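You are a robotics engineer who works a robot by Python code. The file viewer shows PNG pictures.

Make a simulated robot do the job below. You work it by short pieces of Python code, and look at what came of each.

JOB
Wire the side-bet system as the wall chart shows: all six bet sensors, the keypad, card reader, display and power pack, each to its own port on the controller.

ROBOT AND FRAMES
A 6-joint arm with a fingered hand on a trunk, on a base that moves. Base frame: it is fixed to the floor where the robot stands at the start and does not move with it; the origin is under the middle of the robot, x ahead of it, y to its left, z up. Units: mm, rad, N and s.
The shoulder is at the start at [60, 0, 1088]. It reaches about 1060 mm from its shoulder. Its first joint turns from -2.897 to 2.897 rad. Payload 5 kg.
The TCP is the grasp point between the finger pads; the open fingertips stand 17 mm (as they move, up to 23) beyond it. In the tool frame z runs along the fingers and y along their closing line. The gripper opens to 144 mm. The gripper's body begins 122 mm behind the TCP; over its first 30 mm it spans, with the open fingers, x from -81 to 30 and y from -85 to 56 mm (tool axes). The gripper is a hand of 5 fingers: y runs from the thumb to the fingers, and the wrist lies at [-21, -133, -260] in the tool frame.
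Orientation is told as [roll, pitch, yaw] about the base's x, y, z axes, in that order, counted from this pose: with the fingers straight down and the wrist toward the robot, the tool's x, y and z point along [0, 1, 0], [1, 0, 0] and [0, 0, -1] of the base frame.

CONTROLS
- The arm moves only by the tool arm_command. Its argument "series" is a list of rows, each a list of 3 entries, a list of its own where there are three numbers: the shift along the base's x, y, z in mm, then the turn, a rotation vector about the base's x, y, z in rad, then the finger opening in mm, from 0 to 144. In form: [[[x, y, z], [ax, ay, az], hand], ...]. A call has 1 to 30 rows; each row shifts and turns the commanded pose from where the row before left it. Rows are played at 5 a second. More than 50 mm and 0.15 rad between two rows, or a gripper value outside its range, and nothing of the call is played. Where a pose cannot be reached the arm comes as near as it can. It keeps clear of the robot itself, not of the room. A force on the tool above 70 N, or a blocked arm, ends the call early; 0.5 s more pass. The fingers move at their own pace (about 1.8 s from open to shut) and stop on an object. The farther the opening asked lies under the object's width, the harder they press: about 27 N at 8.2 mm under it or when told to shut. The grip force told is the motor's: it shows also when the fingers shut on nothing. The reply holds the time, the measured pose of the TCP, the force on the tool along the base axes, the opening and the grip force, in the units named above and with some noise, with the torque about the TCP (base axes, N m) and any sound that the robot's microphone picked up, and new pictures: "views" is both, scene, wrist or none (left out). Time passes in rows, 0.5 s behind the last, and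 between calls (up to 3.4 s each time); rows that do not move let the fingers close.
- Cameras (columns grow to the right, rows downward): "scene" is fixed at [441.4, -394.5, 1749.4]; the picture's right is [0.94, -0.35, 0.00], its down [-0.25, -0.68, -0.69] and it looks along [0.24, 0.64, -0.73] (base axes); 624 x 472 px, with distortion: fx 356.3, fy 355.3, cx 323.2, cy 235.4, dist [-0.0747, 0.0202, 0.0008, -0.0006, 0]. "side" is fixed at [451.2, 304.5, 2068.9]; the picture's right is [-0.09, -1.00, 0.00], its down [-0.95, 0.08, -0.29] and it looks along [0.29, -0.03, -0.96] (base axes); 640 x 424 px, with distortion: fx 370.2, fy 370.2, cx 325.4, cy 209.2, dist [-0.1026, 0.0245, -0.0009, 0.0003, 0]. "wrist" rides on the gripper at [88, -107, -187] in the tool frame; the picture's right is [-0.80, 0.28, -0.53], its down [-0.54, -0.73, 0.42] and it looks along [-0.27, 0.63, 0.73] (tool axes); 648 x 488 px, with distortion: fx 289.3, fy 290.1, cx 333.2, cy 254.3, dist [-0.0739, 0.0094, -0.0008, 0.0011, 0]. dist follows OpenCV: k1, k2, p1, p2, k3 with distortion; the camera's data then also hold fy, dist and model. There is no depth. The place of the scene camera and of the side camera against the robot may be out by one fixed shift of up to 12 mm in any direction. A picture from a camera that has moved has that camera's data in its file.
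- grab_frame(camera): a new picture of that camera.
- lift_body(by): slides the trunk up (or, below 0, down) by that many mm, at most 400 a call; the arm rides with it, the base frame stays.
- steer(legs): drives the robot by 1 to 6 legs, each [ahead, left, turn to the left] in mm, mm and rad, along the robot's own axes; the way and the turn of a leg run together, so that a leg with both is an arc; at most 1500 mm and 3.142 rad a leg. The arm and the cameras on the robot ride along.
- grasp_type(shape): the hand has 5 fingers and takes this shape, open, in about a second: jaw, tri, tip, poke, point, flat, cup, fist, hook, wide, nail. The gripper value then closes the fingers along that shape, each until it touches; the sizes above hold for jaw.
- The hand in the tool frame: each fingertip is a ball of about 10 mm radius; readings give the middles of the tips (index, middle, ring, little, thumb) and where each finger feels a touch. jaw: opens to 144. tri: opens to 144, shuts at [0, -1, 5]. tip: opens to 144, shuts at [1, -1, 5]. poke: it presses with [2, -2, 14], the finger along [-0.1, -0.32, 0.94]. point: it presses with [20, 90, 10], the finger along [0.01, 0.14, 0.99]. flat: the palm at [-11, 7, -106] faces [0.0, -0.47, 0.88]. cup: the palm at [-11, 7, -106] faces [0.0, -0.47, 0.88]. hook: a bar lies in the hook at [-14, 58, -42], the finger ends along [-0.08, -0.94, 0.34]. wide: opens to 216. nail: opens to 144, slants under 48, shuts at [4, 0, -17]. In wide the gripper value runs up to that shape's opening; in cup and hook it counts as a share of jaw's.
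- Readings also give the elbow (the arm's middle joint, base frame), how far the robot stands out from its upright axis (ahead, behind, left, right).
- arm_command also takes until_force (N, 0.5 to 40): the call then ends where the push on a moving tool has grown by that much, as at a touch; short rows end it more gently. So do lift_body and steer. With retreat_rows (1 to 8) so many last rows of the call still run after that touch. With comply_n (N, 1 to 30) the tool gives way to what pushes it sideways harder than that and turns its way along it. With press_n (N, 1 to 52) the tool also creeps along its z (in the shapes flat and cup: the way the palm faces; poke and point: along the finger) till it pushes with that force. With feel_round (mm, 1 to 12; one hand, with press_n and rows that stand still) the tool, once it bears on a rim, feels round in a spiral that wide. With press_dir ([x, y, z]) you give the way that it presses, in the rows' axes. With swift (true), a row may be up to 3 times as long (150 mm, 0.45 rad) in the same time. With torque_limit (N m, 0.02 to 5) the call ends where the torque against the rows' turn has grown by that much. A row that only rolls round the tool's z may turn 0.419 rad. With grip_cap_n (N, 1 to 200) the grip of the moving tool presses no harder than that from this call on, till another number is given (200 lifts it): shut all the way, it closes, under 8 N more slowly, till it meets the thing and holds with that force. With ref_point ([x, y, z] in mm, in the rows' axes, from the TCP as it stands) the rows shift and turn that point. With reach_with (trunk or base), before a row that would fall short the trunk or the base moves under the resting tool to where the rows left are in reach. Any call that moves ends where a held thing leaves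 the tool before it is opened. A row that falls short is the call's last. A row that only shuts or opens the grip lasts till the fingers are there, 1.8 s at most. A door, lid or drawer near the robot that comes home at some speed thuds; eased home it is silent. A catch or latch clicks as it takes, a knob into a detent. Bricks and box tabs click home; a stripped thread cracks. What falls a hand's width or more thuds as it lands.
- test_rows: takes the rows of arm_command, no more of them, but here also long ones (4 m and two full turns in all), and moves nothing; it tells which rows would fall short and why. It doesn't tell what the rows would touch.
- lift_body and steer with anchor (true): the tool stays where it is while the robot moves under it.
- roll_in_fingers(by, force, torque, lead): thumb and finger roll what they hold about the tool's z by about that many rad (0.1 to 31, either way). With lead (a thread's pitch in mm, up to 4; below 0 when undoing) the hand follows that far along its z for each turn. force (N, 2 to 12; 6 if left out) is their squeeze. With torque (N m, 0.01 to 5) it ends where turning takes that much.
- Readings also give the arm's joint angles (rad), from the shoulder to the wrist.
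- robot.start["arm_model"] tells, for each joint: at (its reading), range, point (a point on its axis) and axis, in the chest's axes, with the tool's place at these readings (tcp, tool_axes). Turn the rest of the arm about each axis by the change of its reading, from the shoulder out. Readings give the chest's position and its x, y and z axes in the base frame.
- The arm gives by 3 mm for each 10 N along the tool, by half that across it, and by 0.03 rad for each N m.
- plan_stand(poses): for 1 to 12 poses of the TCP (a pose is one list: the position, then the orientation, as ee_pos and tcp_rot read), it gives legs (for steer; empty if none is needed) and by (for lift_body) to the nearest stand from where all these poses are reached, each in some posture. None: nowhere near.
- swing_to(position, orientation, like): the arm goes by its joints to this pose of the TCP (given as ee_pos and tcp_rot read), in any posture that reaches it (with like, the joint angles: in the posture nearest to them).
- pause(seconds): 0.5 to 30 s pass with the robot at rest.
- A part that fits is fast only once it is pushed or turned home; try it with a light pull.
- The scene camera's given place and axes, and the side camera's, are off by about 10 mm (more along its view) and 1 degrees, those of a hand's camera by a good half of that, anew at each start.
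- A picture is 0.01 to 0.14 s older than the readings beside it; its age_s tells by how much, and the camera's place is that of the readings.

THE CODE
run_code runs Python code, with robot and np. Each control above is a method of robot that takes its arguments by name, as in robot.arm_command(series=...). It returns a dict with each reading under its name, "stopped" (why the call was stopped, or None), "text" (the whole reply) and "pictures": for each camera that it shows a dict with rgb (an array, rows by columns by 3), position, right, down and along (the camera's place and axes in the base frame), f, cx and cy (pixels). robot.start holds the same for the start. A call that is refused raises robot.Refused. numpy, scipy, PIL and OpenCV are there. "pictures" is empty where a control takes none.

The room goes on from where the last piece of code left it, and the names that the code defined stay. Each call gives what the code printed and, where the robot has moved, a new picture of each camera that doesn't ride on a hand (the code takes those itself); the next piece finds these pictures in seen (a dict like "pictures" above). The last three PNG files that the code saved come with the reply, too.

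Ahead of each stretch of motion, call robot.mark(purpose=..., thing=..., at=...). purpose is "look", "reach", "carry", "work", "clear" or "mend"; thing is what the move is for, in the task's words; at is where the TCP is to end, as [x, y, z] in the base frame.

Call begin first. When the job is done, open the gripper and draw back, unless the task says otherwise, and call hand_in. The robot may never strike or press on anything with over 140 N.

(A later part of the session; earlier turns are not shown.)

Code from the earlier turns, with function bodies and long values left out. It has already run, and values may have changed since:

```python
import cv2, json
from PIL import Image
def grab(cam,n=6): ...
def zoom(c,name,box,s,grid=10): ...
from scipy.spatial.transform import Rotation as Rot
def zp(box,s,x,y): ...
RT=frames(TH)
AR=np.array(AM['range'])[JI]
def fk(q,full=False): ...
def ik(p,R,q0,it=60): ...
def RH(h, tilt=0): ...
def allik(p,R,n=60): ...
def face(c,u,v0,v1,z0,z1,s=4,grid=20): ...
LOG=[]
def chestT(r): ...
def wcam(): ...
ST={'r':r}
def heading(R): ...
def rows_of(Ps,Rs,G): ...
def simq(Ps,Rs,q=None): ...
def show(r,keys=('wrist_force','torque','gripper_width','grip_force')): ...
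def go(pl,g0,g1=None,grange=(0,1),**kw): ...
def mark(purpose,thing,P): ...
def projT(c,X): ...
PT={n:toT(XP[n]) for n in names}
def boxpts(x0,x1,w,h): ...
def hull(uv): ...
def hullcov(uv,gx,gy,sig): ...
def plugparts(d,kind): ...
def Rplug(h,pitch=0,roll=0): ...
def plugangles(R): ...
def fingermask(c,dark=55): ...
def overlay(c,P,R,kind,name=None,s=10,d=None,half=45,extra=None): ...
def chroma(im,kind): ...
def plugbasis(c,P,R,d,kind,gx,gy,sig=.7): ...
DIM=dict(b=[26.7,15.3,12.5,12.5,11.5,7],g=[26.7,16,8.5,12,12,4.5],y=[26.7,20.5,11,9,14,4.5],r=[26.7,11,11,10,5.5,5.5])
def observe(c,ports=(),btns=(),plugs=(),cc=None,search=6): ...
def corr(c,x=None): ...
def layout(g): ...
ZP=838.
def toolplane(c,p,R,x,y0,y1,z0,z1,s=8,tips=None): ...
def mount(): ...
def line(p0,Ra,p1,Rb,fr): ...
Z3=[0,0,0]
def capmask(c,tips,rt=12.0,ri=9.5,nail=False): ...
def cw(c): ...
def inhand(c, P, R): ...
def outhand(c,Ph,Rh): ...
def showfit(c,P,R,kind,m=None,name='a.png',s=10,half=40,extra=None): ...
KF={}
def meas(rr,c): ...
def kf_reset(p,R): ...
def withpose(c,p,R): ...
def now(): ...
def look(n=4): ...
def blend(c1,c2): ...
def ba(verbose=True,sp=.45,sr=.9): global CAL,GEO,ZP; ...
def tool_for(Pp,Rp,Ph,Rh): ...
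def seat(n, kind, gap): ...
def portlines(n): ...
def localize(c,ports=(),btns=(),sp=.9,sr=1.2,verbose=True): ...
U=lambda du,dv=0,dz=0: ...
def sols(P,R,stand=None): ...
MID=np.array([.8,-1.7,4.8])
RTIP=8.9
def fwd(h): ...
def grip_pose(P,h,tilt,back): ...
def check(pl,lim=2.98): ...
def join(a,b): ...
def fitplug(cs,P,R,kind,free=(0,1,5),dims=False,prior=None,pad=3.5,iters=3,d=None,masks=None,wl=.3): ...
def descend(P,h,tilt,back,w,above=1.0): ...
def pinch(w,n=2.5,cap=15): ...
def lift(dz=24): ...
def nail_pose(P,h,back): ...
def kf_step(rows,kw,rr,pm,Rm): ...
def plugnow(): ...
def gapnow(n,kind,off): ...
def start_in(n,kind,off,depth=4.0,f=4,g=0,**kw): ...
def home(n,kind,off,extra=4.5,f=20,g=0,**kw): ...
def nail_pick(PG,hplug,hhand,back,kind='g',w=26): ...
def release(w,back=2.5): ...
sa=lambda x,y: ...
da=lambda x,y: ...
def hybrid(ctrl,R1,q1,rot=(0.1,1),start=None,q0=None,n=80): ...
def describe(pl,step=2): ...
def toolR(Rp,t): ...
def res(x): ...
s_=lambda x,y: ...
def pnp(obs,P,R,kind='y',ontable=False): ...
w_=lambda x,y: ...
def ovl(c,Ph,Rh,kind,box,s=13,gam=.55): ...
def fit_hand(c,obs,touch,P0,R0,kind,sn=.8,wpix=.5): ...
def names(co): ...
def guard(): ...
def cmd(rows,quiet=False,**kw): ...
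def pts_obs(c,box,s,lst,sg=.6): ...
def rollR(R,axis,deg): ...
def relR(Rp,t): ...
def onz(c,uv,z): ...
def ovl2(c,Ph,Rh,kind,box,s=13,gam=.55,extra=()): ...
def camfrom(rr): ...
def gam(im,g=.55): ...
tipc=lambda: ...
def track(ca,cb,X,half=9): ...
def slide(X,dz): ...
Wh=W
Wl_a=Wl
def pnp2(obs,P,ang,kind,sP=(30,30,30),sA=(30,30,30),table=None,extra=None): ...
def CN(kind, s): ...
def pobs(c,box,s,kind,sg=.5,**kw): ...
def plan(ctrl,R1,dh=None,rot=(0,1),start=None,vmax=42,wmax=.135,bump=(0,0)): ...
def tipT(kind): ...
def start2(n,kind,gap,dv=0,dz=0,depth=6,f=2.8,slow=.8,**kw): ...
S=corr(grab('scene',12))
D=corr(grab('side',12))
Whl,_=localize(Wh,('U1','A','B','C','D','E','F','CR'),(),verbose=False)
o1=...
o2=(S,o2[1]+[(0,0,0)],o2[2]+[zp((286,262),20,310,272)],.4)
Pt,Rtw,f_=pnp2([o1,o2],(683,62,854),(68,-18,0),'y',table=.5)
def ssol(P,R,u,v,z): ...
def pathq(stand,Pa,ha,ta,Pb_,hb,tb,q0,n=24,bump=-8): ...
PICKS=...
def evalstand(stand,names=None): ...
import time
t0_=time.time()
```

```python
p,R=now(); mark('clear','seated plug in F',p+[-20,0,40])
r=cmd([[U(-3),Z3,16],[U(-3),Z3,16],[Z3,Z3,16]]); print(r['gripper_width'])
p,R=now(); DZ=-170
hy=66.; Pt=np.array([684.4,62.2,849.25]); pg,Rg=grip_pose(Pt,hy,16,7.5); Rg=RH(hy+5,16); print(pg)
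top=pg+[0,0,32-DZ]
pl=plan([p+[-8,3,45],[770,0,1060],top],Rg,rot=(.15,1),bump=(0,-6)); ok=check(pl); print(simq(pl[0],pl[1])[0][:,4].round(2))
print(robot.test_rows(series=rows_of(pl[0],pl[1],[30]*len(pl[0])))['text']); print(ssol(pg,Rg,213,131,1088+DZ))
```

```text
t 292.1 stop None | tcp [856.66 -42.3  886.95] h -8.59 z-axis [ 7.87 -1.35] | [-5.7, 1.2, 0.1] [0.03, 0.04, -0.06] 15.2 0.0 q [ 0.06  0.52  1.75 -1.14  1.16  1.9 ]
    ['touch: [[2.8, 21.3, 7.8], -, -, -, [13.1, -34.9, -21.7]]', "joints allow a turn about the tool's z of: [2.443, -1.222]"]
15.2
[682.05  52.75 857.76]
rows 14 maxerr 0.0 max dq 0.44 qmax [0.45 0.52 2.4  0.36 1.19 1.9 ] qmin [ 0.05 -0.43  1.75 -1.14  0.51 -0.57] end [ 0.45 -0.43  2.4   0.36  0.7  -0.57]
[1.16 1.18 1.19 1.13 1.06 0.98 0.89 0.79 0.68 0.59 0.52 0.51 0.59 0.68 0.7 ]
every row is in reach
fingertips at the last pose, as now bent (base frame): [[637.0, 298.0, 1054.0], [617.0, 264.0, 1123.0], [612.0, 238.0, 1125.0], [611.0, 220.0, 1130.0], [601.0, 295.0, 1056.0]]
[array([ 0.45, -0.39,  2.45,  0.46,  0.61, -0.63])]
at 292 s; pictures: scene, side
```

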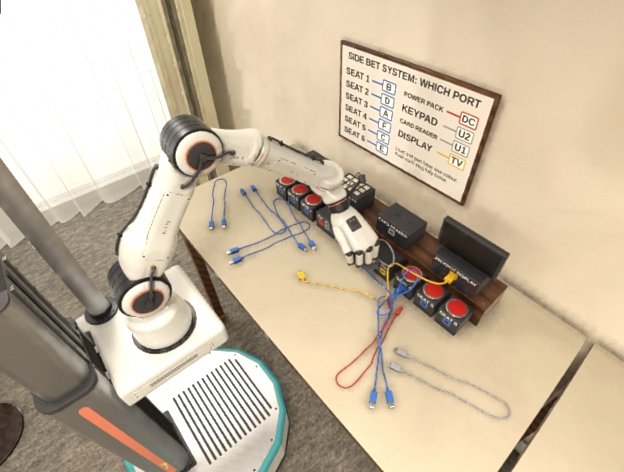

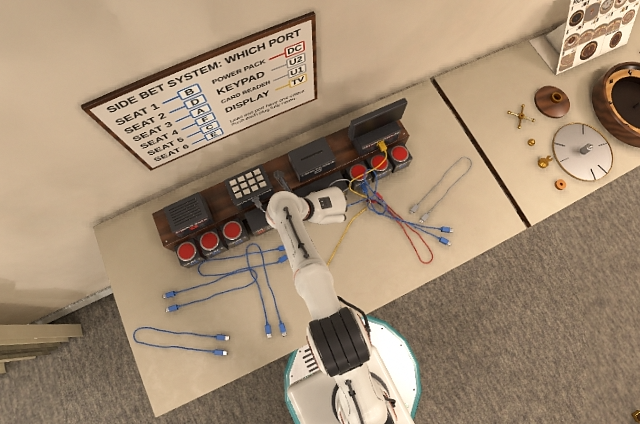

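```python
pl=plan([p+[-22,6,32],[770,0,1050],top],Rg,rot=(.15,1),bump=(0,-6)); ok=check(pl)
mark('reach','second yellow plug',pg)
r=go(pl,16,29,(.15,.6))
def after(r):
    ST['r']=r; ms=meas(r,wcam()); kf_reset(*ms); KF['S']=np.eye(3)*.5; KF['true']=now(); show(r)
def lift_by(dz):
    p,R=now(); r=robot.lift_body(by=dz); ST['r']=r; LOG.append(([],{'lift':dz},{k:v for k,v in r.items() if k!='pictures'}))
    KF['p']=KF['p']+[0,0,dz]; KF['S']=KF['S']+np.diag([.3,.3,2.]); KF['sr']+=1e-6; kf_step([],{},r,*meas(r,wcam())); show(r); return r
r=lift_by(DZ)
W=look(10); Image.fromarray(gam(cv2.resize(W['rgb'],None,fx=2,fy=2,interpolation=cv2.INTER_CUBIC),.85)).save('w.png'); print(r['chest position'],r['trunk travel left (down, up)'])
```

```text
rows 14 maxerr 0.0 max dq 0.45 qmax [0.45 0.52 2.4  0.36 1.17 1.9 ] qmin [ 0.05 -0.43  1.75 -1.14  0.5  -0.57] end [ 0.45 -0.43  2.4   0.36  0.7  -0.57]
t 295.8 stop None | tcp [ 682.87   52.66 1059.72] h 71.01 z-axis [ 5.1  14.92] | [0.7, 0.0, 0.3] [0.0, 0.04, 0.01] 28.6 0.2 q [ 0.45 -0.42  2.39  0.35  0.7  -0.56]
    ["joints allow a turn about the tool's z of: [0.0, -1.745]"]
t 298.5 stop None | tcp [683.74  52.51 890.24] h 70.98 z-axis [ 5.06 14.93] | [-0.4, 0.0, -0.5] [0.01, 0.0, 0.02] 28.6 0.0 q [ 0.45 -0.42  2.39  0.35  0.7  -0.56]
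[150.9, 199.0, 919.6] [-327.0, 263.0]
at 298 s; pictures: scene, side, w.png
```

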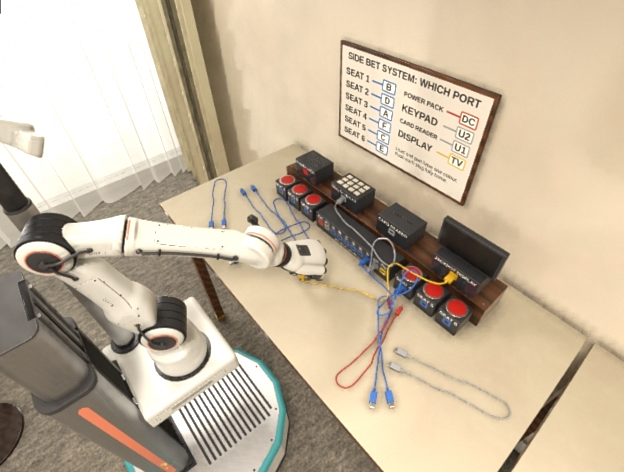

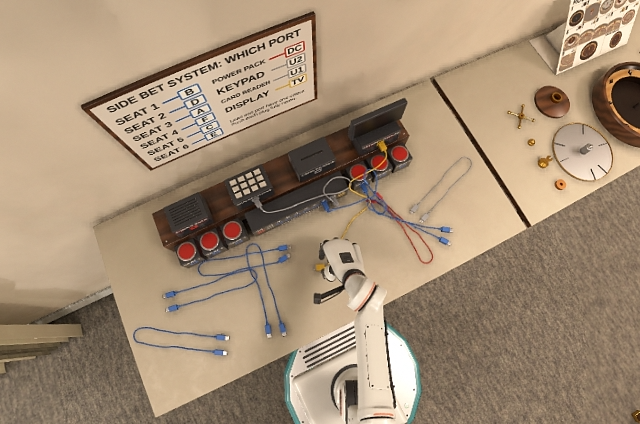

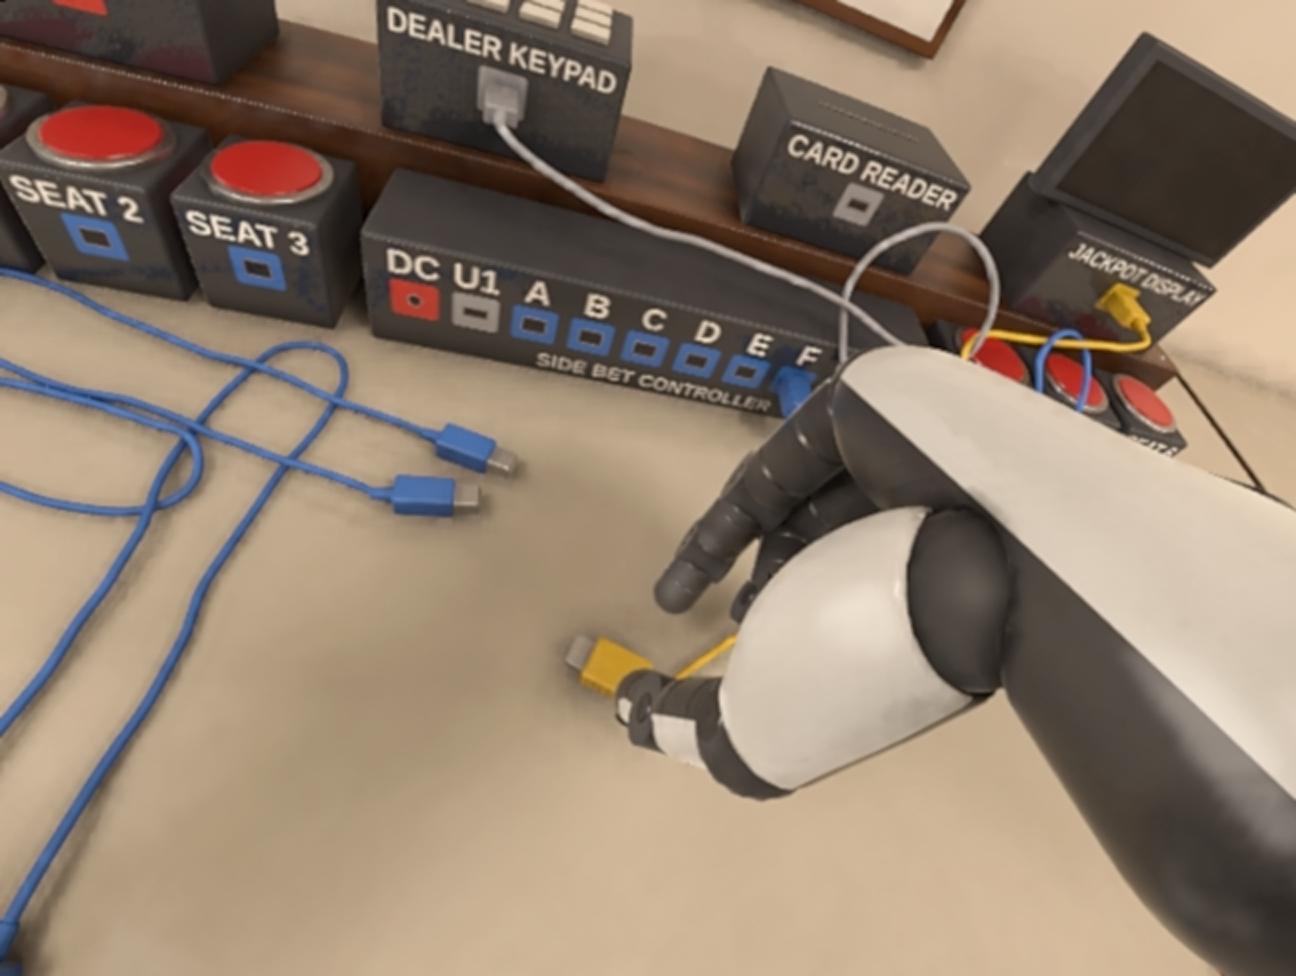

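```python
def fixkf(x,w=1.0):
    d=(x[:3]+KF['true'][0]-KF['p'])*w; KF['p']=KF['p']+d; KF['S']=np.eye(3)*.03; KF['true']=(KF['p'].copy(),KF['true'][1]); print('   KF shifted',d.round(2))
Wl,x_=localize(W,('S2','S3','DC','U1','A','B','C','D','E','CR'),())
m=capmask(W,ST['r']['fingertips'],12,9)
Pa,Ra,_,q_=fitplug(Wl,[684.4,62.2,849.55],Rplug(66),'y',masks=[m],iters=2); print(Pa,plugangles(Ra),q_)
showfit(Wl,Pa,Ra,'y',m,name='a.png',s=12,half=34); print('map-KF',x_[:3]+KF['true'][0]-KF['p'])
Wtop=Wl
```

```text
loc [ 0.09  0.51  1.05  0.24 -0.28 -0.58] {'S2': [0.3, -0.1], 'S3': [0.0, -0.1], 'DC': [-0.2, 0.0], 'U1': [-0.1, -0.0], 'A': [0.0, 0.0], 'B': [-0.0, -0.0], 'C': [-0.0, -0.0], 'D': [0.0, 0.0], 'E': [0.2, 0.1], 'CR': [0.1, 0.0]}
[683.81  63.91 849.55] [65.37 -0.    0.  ] 0.594473652339127
map-KF [0.56 0.42 1.12]
at 298 s; pictures: a.png
```

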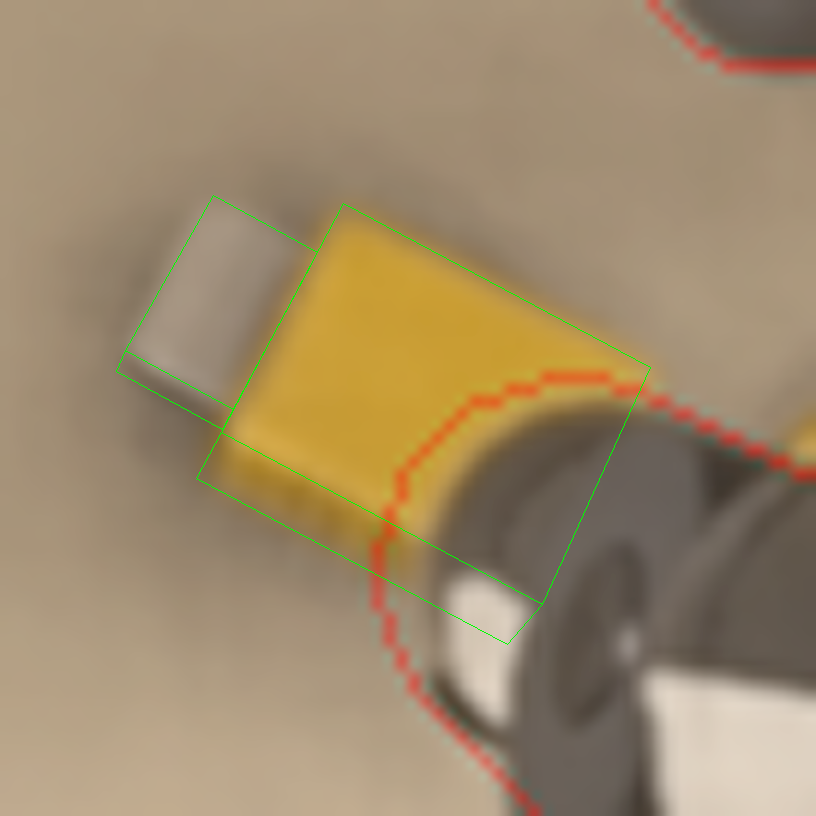

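```python
o_=RT@Wtop['position']; print(o_, np.degrees(np.arctan2(o_[2]-[845,912],871.5-o_[0])))
Image.fromarray(gam(face(Wtop,871.5,140,310,835,925,s=8,grid=5),.7)).save('a.png')
c_=Wtop; zs=np.arange(925,835,-.125)
im=face(c_,871.5,110,200,835,925,s=8,grid=0).astype(float).mean(2)
pr=im[:,80:640].mean(1)
for z_ in np.arange(850,840,-.5): print(z_,round(pr[int((925-z_)*8)],1),end=' | ')
print()
for z_ in np.arange(918,906,-.5): print(z_,round(pr[int((925-z_)*8)],1),end=' | ')
```

```text
[ 595.53  118.84 1098.8 ] [42.6  34.09]
850.0 33.2 | 849.5 32.0 | 849.0 31.1 | 848.5 31.2 | 848.0 33.4 | 847.5 38.2 | 847.0 46.0 | 846.5 56.4 | 846.0 68.1 | 845.5 79.7 | 845.0 89.6 | 844.5 96.9 | 844.0 101.4 | 843.5 104.0 | 843.0 105.7 | 842.5 106.8 | 842.0 107.6 | 841.5 108.4 | 841.0 109.1 | 840.5 110.0 | 
918.0 50.8 | 917.5 50.9 | 917.0 50.9 | 916.5 51.1 | 916.0 52.5 | 915.5 55.2 | 915.0 59.3 | 914.5 63.9 | 914.0 67.5 | 913.5 69.5 | 913.0 69.6 | 912.5 67.8 | 912.0 64.1 | 911.5 58.6 | 911.0 52.5 | 910.5 47.4 | 910.0 44.1 | 909.5 43.4 | 909.0 45.7 | 908.5 51.4 | 908.0 60.6 | 907.5 71.9 | 907.0 83.2 | 906.5 92.8 |
at 298 s; pictures: a.png
```

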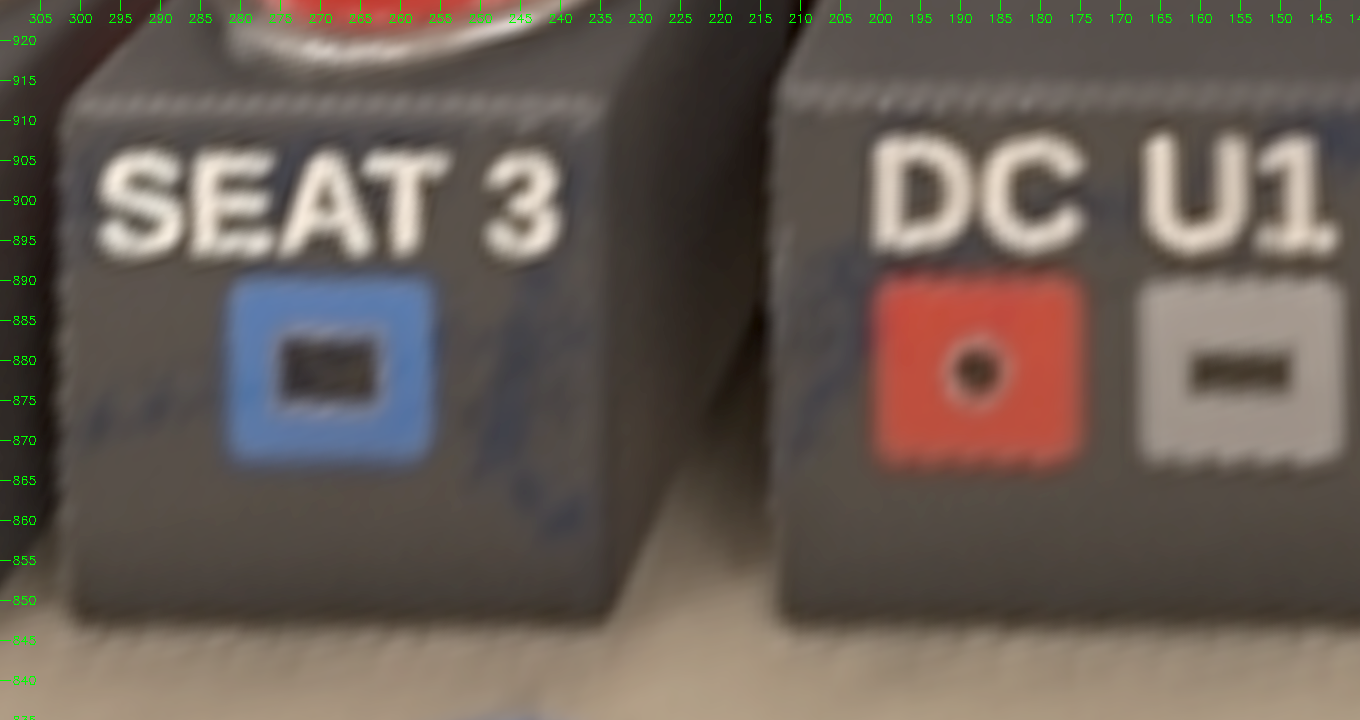

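```python
ZM=844.3
dm=x_[:3]+KF['true'][0]-KF['p']; Pk=Pa-dm; hy=65.4
Rg=toolR(Rplug(hy+4,0,-1.5),16); pg=np.r_[(Pk-7*fwd(hy))[:2],ZP+RTIP]-Rg@MID; p,R=now(); print(pg,p)
def down_to(pg,Rg,w,above=3.5,below=1.2,f=1.6,step=.95):
    p,R=now(); Ps,Rs,_=line(p,R,pg+[0,0,above],Rg,[.2,.48,.76,1]); Ps[1:,:2]=p[:2]+(pg[:2]-p[:2])*np.array([.5,.9,1,1])[:,None]
    k=int(round((above+below)/step)); Ps=np.vstack([Ps]+[pg+[0,0,above-step*(i+1)] for i in range(k)]); Rs=np.concatenate([Rs,[Rg]*k])
    return cmd(rows_of(Ps,Rs,[w]*len(Ps)),until_force=f)
r=down_to(pg,Rg,29)
r=cmd([[Z3,Z3,0]]*3,grip_cap_n=200); print(r['fingertips'])
W=look(12); Wg=W; Wl,x_=localize(W,('S2','S3','DC','U1','A','B','C','D','E'),())
m=capmask(W,ST['r']['fingertips'],12,9)
Pa,Ra,_,q_=fitplug(Wl,Pa,Ra,'y',masks=[m],iters=3); print(Pa,plugangles(Ra),q_,inhand(Wl,Pa,Ra)[0],'map-KF',x_[:3]+KF['true'][0]-KF['p'])
showfit(Wl,Pa,Ra,'y',m,name='b.png',s=12,half=36); zoom(dict(W,rgb=gam(W['rgb'],.8)),'a.png',(282,287,352,347),16)
```

```text
[681.09  54.61 857.3 ] [683.74  52.51 890.24]
t 301.0 stop stopped in row 8: the force on the tool changed by as much as was asked; the commanded pose now lies on the row's line, as far along as the tool got | tcp [681.05  54.42 859.37] h 69.79 z-axis [ 6.88 14.24] | [-0.4, -0.9, 0.1] [0.02, 0.04, 0.02] 29.8 0.0 q [ 0.43 -0.42  2.48  0.46  0.56 -0.57]
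    ['touch: [-, -, -, -, [-8.1, -27.7, 16.1]]', "joints allow a turn about the tool's z of: [0.0, 0.0]", "stopped in row 8: the force on the tool changed by as much as was asked; the commanded pose now lies on the row's line, as far along as the tool got"]
t 302.5 stop None | tcp [681.62  54.19 860.83] h 69.78 z-axis [ 6.9  14.22] | [1.1, -2.8, 9.0] [0.05, -0.1, -0.02] 13.1 26.6 q [ 0.44 -0.43  2.48  0.46  0.56 -0.57]
    ['mean force: [0.11, -0.09, 2.97]', 'touch: [[-1.2, 9.6, 12.8], -, -, -, [-0.2, -10.2, 13.3]]', "joints allow a turn about the tool's z of: [0.0, 0.0]"]
[[4.7, 9.8, 3.0], [-12.0, -5.4, -76.4], [-35.2, -9.5, -87.2], [-51.4, -9.7, -95.4], [0.7, -8.5, 1.2]]
loc [ 0.27  0.02  2.12 -0.01 -0.28 -0.7 ] {'S2': [0.4, -0.0], 'S3': [0.0, -0.1], 'DC': [-0.2, -0.0], 'U1': [-0.1, -0.0], 'A': [-0.0, -0.0], 'B': [-0.0, 0.0], 'C': [0.1, 0.0], 'D': [0.1, 0.0], 'E': [0.4, 0.1]}
[685.14  64.05 849.55] [76.37 -0.    0.  ] 0.7273604566115182 [ 5.96 -1.7  17.4 ] map-KF [ 0.99 -0.41  3.87]
at 303 s; pictures: scene, side, b.png, a.png
```

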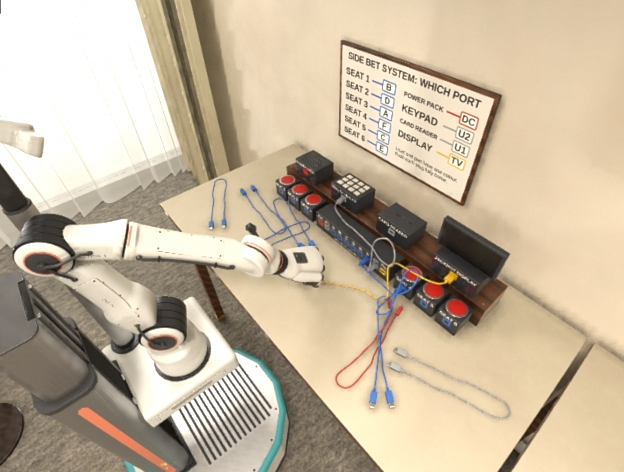

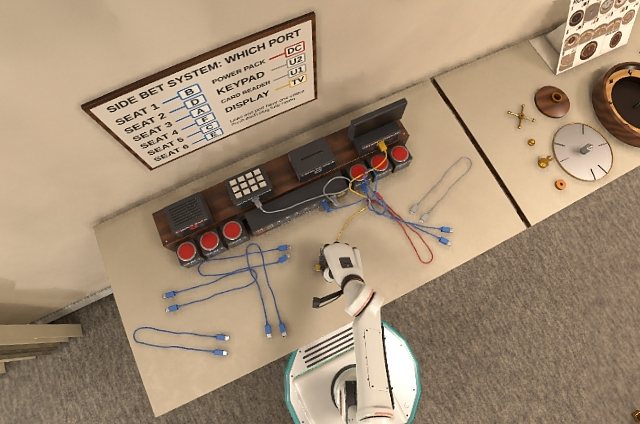

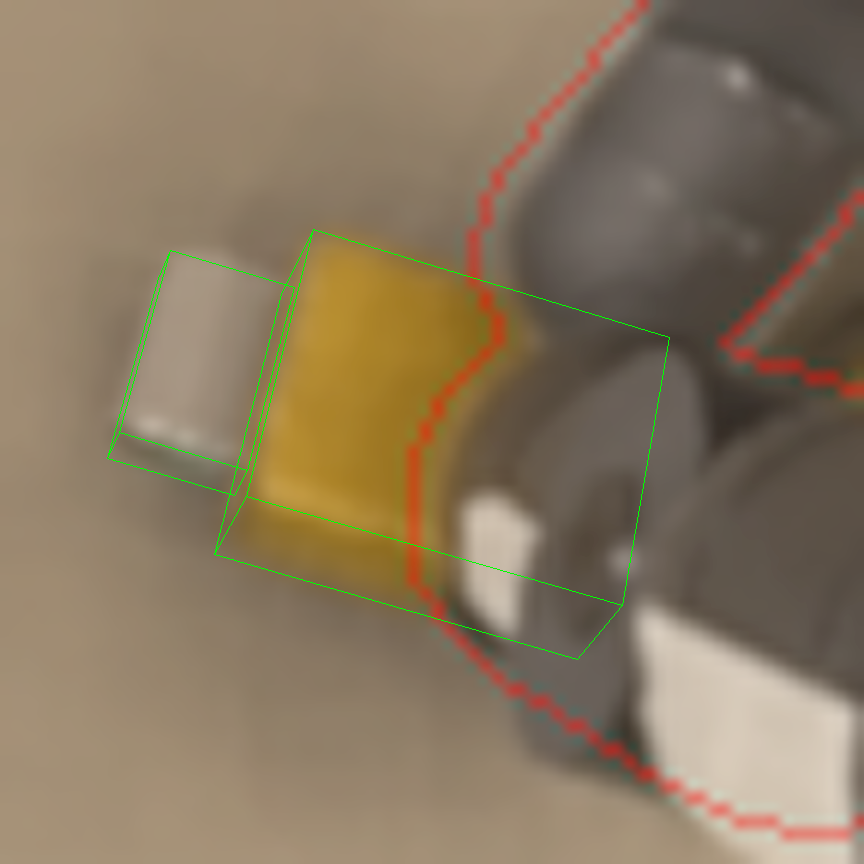

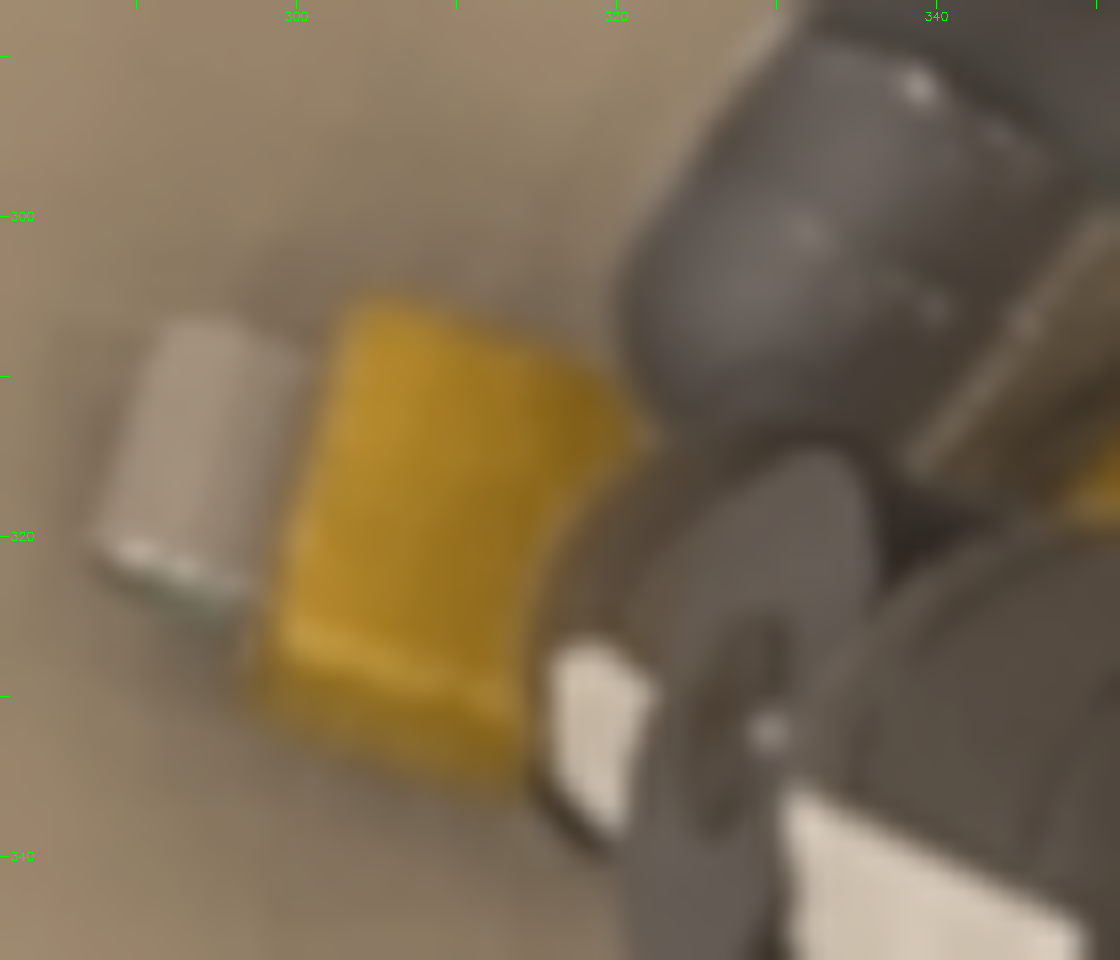

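```python
hy=76.4; Pk=Pa-[.5,.3,1.1]
Rg=RH(hy+3,12); pg=np.r_[(Pk-6.5*fwd(hy))[:2],ZP+RTIP]-Rg@MID; p,R=now(); print(pg,p)
mark('mend','second yellow plug',pg)
r=cmd([[U(0,0,1.5),Z3,29],[Z3,Z3,29],[Z3,Z3,29]])
p,R=now(); Ps,Rs,_=line(p,R,np.r_[pg[:2],861],Rg,[.5,1]); r=cmd(rows_of(Ps,Rs,[29]*3))
W=look(8); m=capmask(W,ST['r']['fingertips'],12,9)
Pa,Ra,_,q_=fitplug(W,np.r_[Pk[:2],848.5],Rplug(hy),'y',masks=[m],iters=3); print(Pa,plugangles(Ra),q_,inhand(W,Pa,Ra)[0],ST['r']['fingertips'])
showfit(W,Pa,Ra,'y',m,name='b.png',s=12,half=36)
```

```text
[684.46  55.37 857.39] [681.62  54.19 860.83]
t 303.6 stop None | tcp [681.43  54.24 861.25] h 69.74 z-axis [ 6.87 14.2 ] | [0.3, 0.4, 0.9] [0.0, 0.01, 0.02] 29.9 0.0 q [ 0.43 -0.43  2.48  0.45  0.56 -0.57]
    ['mean force: [0.51, 0.06, 2.24]', "joints allow a turn about the tool's z of: [0.0, 0.0]"]
t 304.5 stop None | tcp [684.39  55.2  860.71] h 79.42 z-axis [ 2.16 11.75] | [-1.2, 0.4, 0.3] [0.0, 0.04, 0.02] 28.6 0.1 q [ 0.44 -0.35  2.4   0.44  0.68 -0.8 ]
    ["joints allow a turn about the tool's z of: [0.0, -1.745]"]
[681.45  66.59 848.5 ] [77.1 -0.   0. ] 0.7941087650883285 [ 8.22 -4.9  13.88] [[0.2, 24.4, 5.8], [-12.2, -6.0, -66.8], [-35.2, -9.6, -78.6], [-52.3, -11.2, -87.7], [-0.3, -26.5, 4.8]]
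at 305 s; pictures: scene, side, b.png
```

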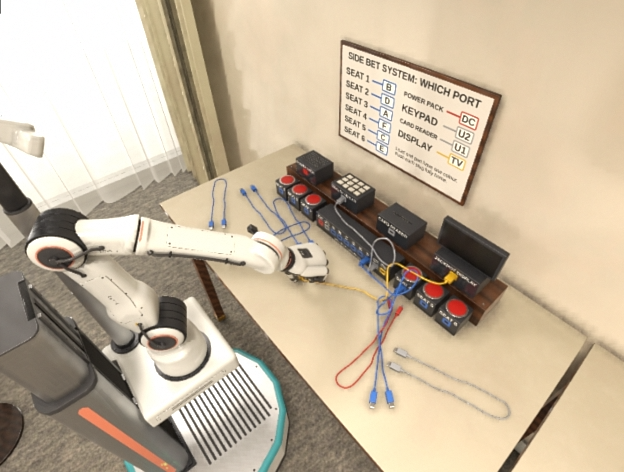

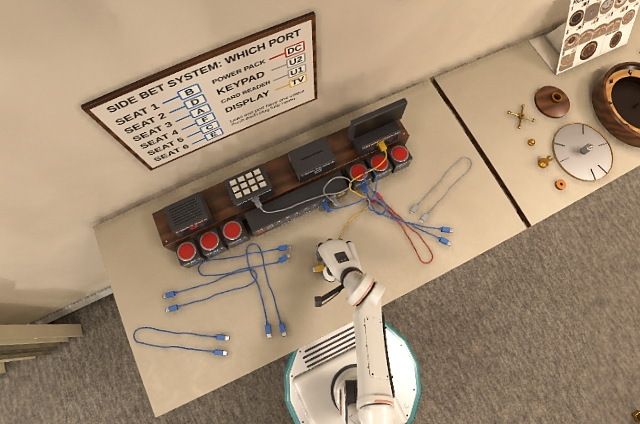

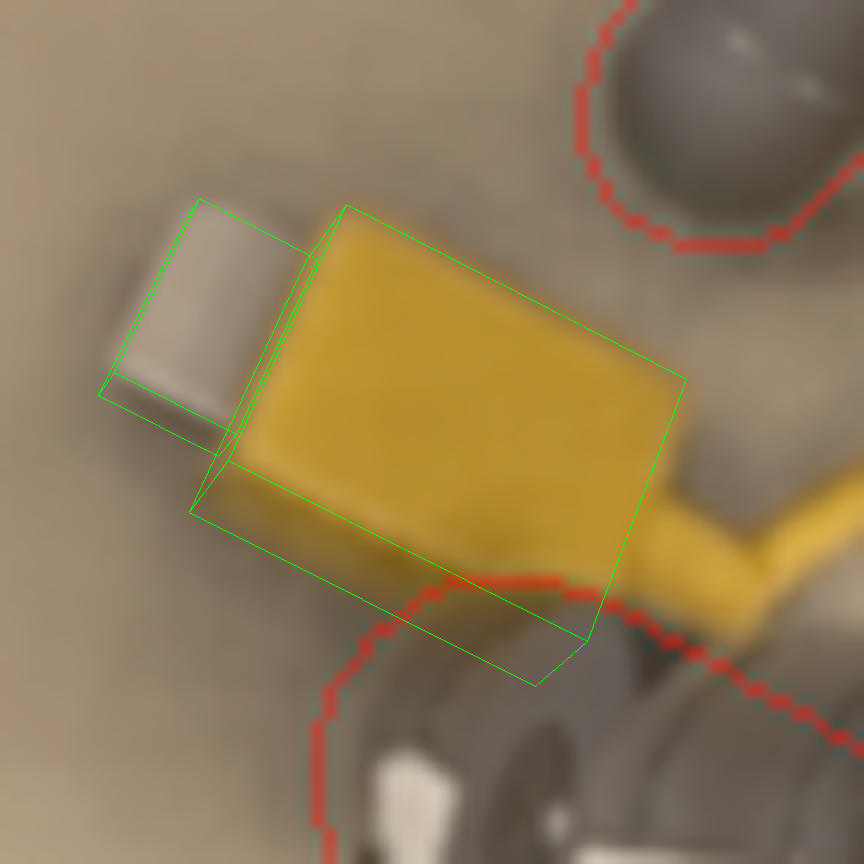

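```python
hy=77.1; Rg=RH(hy+3,12); pg=np.r_[(Pa-6.5*fwd(hy))[:2],ZP+RTIP]-Rg@[.6,-1.2,4.8]; p,R=now(); print(pg,p)
Ps,Rs,_=line(p,R,np.r_[pg[:2],858.2],Rg,[.5,1]); Ps[1]=[pg[0],pg[1],860.3]
r=cmd(rows_of(Ps,Rs,[29,27,26]))
r=cmd([[Z3,Z3,26]]*4,press_n=6,press_dir=[0,0,-1]); print(r['fingertips'])
r=cmd([[Z3,Z3,0]]*3,grip_cap_n=11); print(r['fingertips'])
W=look(12); Wg=W; Wl,x_=localize(W,('S2','S3','DC','U1','A','B','C','D','E'),())
m=capmask(W,ST['r']['fingertips'],12,9)
Pa,Ra,_,q_=fitplug(Wl,np.r_[Pa[:2],849.55],Rplug(hy),'y',masks=[m],iters=3); print(Pa,plugangles(Ra),q_,inhand(Wl,Pa,Ra)[0],'map-KF',x_[:3]+KF['true'][0]-KF['p'])
showfit(Wl,Pa,Ra,'y',m,name='b.png',s=12,half=36)
```

```text
[680.91  58.49 857.43] [684.39  55.2  860.71]
t 305.3 stop None | tcp [681.03  58.64 858.16] h 80.07 z-axis [ 2.06 11.77] | [0.5, 0.3, 1.0] [-0.01, -0.01, -0.03] 25.2 0.0 q [ 0.44 -0.37  2.42  0.45  0.67 -0.81]
    ["joints allow a turn about the tool's z of: [0.0, -1.745]"]
t 306.6 stop None | tcp [681.14  58.7  855.93] h 80.07 z-axis [ 2.05 11.78] | [-1.0, 0.5, 6.1] [-0.04, 0.13, 0.0] 27.4 0.0 q [ 0.44 -0.36  2.42  0.45  0.68 -0.81]
    ['mean force: [-0.82, 0.22, 5.98]', 'touch: [-, -, -, -, [-7.7, -27.7, 17.0]]', "joints allow a turn about the tool's z of: [0.0, -1.745]"]
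[[0.3, 22.5, 5.0], [-12.2, -6.0, -66.8], [-35.2, -9.6, -78.6], [-52.3, -11.2, -87.7], [-0.1, -25.2, 4.0]]
t 308.1 stop None | tcp [681.23  58.76 855.85] h 80.07 z-axis [ 2.05 11.78] | [-1.7, 0.4, 5.0] [-0.06, 0.14, -0.01] 15.8 11.0 q [ 0.44 -0.36  2.42  0.45  0.68 -0.81]
    ['mean force: [-1.86, -0.56, 5.87]', 'touch: [[0.2, 7.8, 6.6], -, -, -, [-2.7, -16.0, 9.3]]', "joints allow a turn about the tool's z of: [0.0, -1.745]"]
[[0.4, 15.8, 5.4], [-12.0, -4.2, -76.5], [-35.1, -10.1, -86.1], [-51.6, -9.5, -95.2], [-0.7, -21.1, 3.4]]
loc [-0.38 -0.34  0.62  1.06 -0.19 -1.01] {'S2': [0.3, -0.2], 'S3': [-0.0, -0.3], 'DC': [-0.2, -0.0], 'U1': [-0.1, -0.0], 'A': [0.1, 0.1], 'B': [0.1, 0.1], 'C': [0.1, 0.2], 'D': [0.2, 0.3], 'E': [-0.1, 0.1]}
[680.48  66.96 849.55] [81.02 -0.    0.  ] 0.866398150431694 [ 6.3  -1.78 10.16] map-KF [-0.41 -0.29  2.31]
at 308 s; pictures: scene, side, b.png
```

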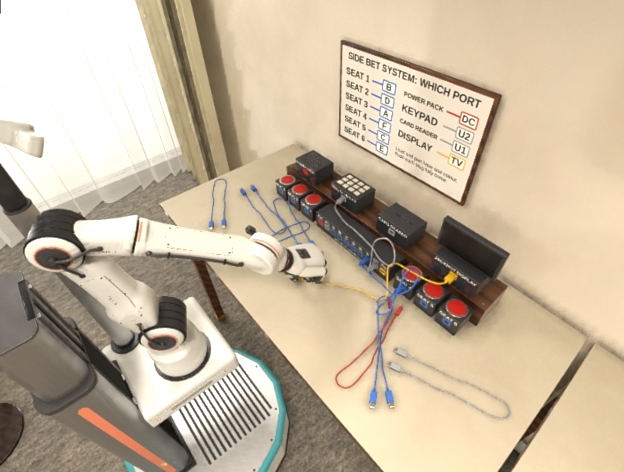

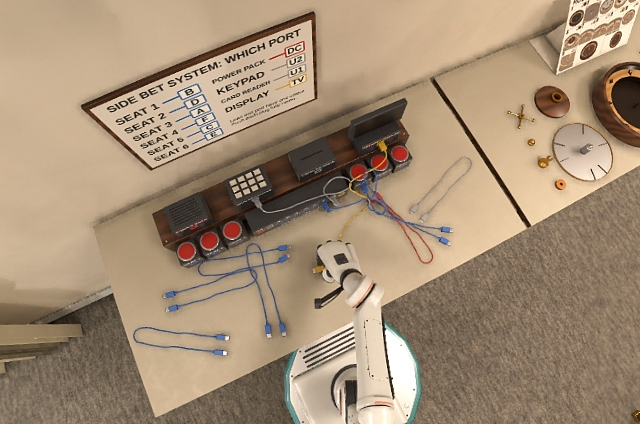

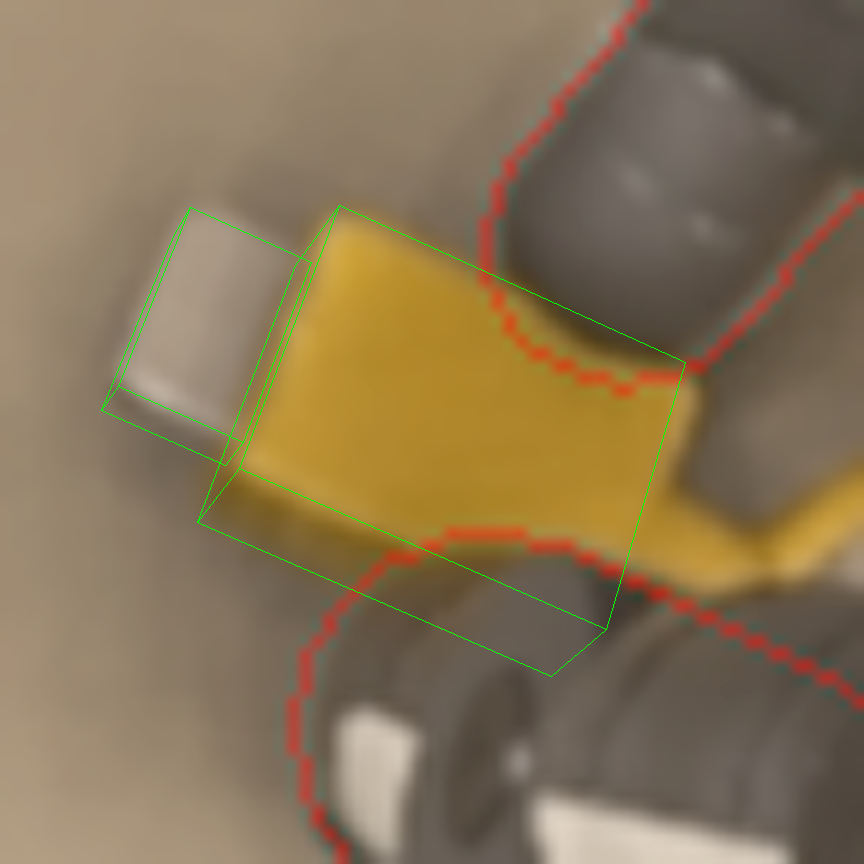

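```python
Ph,Rh=inhand(Wl,Pa,Ra); xpick=x_[:3]+KF['true'][0]-KF['p']
mark('carry','yellow plug to controller port TV',[835,-110,886])
p,R=now(); pl=plan([p+[0,0,14],p+[6,-4,30]],R,vmax=9); r=go(pl,0); print(r['fingertips'])
W=look(12); Wl2,x2=localize(W,('S2','S3','DC','U1','A','B','C','D','E','CR'),())
box=(282,287,352,347)
Image.fromarray(np.hstack([ovl2(Wg,Ph,Rh,'y',box,11,.8),ovl2(W,Ph,Rh,'y',box,11,.8)])).save('a.png')
```

```text
t 309.6 stop None | tcp [687.02  54.61 885.47] h 80.06 z-axis [ 2.05 11.81] | [-0.7, 0.9, 0.4] [0.0, 0.02, -0.02] 15.6 4.9 q [ 0.44 -0.38  2.35  0.38  0.75 -0.77]
    ['touch: [[0.8, 9.7, 7.9], -, -, -, [-0.1, -11.6, 5.2]]', "joints allow a turn about the tool's z of: [0.0, -1.745]"]
[[0.5, 17.4, 6.5], [-12.4, -2.8, -81.9], [-34.9, -6.0, -90.7], [-52.5, -8.1, -98.8], [0.7, -19.6, 3.9]]
loc [-0.26  0.07  1.06  0.46 -0.33 -0.99] {'S2': [0.3, -0.1], 'S3': [0.0, -0.1], 'DC': [-0.2, -0.0], 'U1': [-0.1, -0.0], 'A': [-0.0, -0.0], 'B': [-0.0, -0.0], 'C': [-0.0, -0.0], 'D': [0.0, 0.1], 'E': [0.1, 0.0], 'CR': [0.1, 0.1]}
at 310 s; pictures: scene, side, a.png
```

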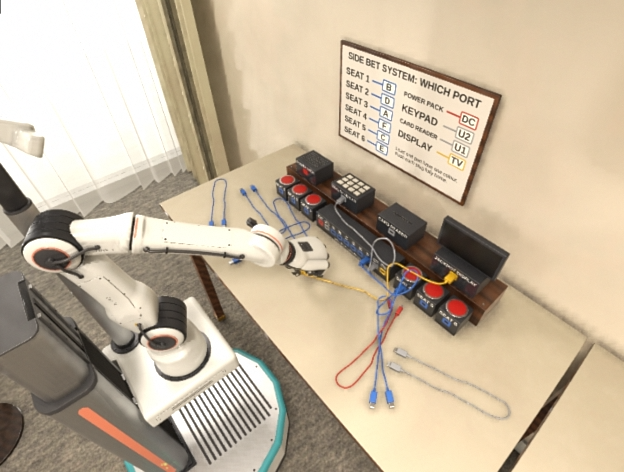

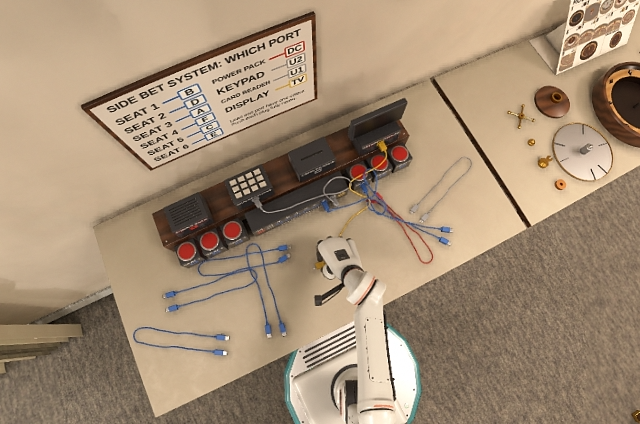

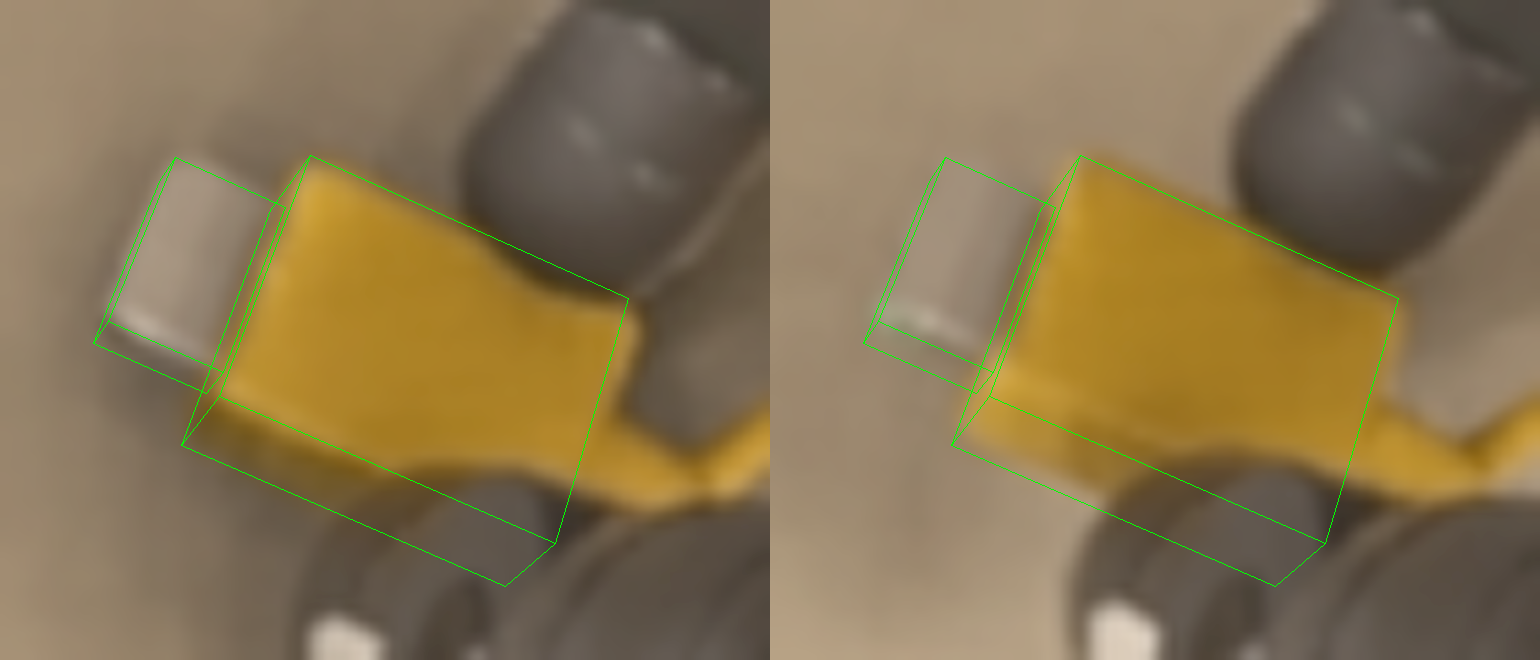

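```python
Ph0,Rh0=Ph.copy(),Rh.copy(); Ph=Ph+[0,1.2,0]
pt,Rt_=tool_for(seat('TV','y',48)+[0,-2,8],Rplug(3),Ph,Rh); p,R=now(); print(pt,heading(Rt_))
pl=plan([p+[15,-25,25],pt+[-40,15,25],pt],Rt_,rot=(.05,.95),vmax=30); ok=check(pl); describe(pl,3)
S=corr(grab('scene',8)); zoom(S,'s.png',(330,225,440,330),9)
```

```text
[ 792.79 -111.4   895.06] 1.9914437146086308
rows 13 maxerr 0.0 max dq 0.30 qmax [0.46 0.07 2.35 0.38 1.08 1.45] qmin [ 0.24 -0.38  1.91 -1.02  0.62 -0.77] end [ 0.25  0.07  1.91 -1.02  1.07  1.45]
0 [687.  55. 885.] h 80 lean 12 wrist [ 543.    4. 1135.] cam [ 589.  119. 1087.] [ 0.44 -0.38  2.35  0.38  0.75 -0.77]
3 [708.  13. 903.] h 67 lean 12 wrist [ 556.   -3. 1153.] cam [ 628.   98. 1104.] [ 0.44 -0.34  2.29  0.18  0.67 -0.37]
6 [728. -27. 909.] h 44 lean 12 wrist [ 581.   16. 1159.] cam [ 687.   82. 1110.] [ 0.36 -0.3   2.24 -0.37  0.63  0.49]
9 [750. -65. 909.] h 22 lean 12 wrist [ 631.   31. 1159.] cam [ 753.   52. 1111.] [ 0.27 -0.17  2.12 -0.83  0.84  1.14]
12 [ 785. -107.  900.] h 2 lean 12 wrist [ 705.   23. 1149.] cam [ 827.    2. 1101.] [ 0.24  0.04  1.93 -1.02  1.08  1.45]
13 [ 793. -111.  895.] h 2 lean 12 wrist [ 713.   19. 1145.] cam [ 835.   -3. 1096.] [ 0.25  0.07  1.91 -1.02  1.07  1.45]
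at 310 s; pictures: s.png
```

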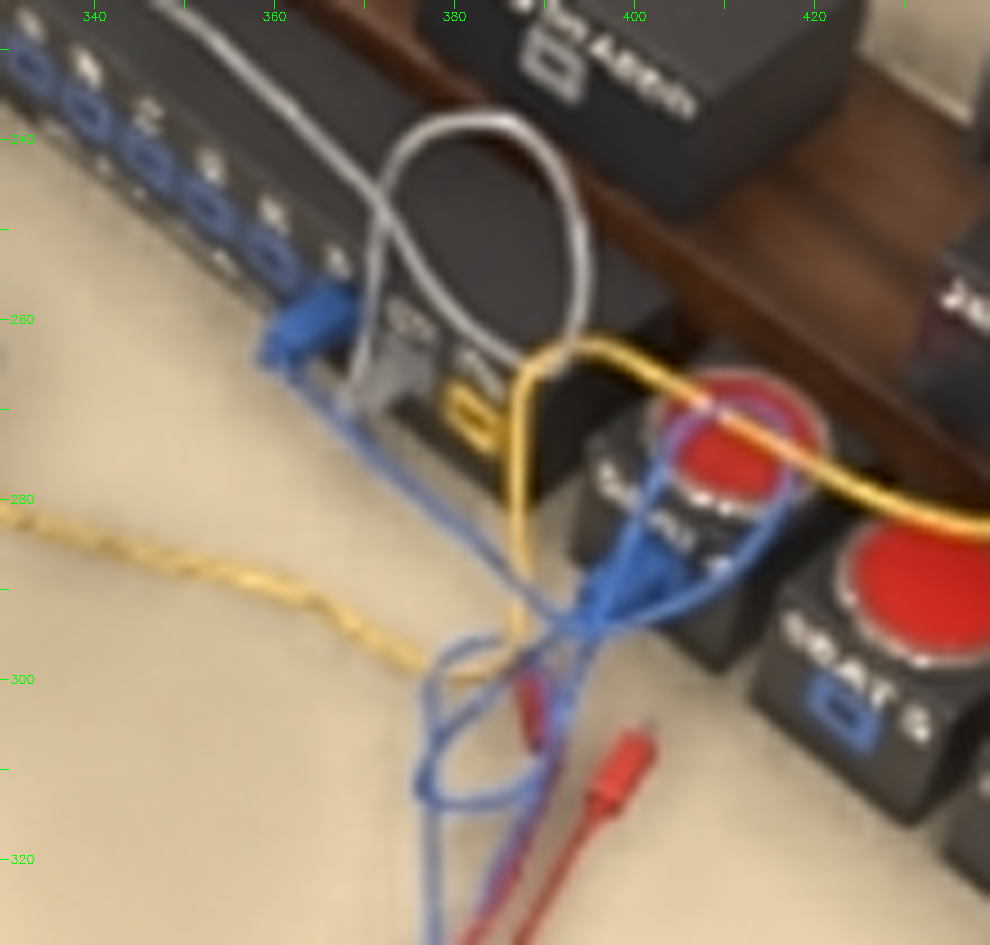

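```python
D=corr(grab('side',12)); zoom(D,'d.png',(305,165,405,245),10)
def matchcurve(S,ptsS,D,ptsD):
    ptsD=np.array(ptsD,float); t=np.linspace(0,1,200); dd=np.r_[0,np.cumsum(np.linalg.norm(np.diff(ptsD,axis=0),axis=1))]; C=np.c_[np.interp(t*dd[-1],dd,ptsD[:,0]),np.interp(t*dd[-1],dd,ptsD[:,1])]
    for a_ in ptsS:
        Z=np.arange(845,1000,.5); X=np.array([onz(S,a_,z_) for z_ in Z]); uv=projT(D,X); d_=np.linalg.norm(uv[:,None]-C[None],axis=2).min(1); k=d_.argmin(); print(a_,X[k].round(0),d_[k].round(1))
```

```text
at 310 s; pictures: d.png
```

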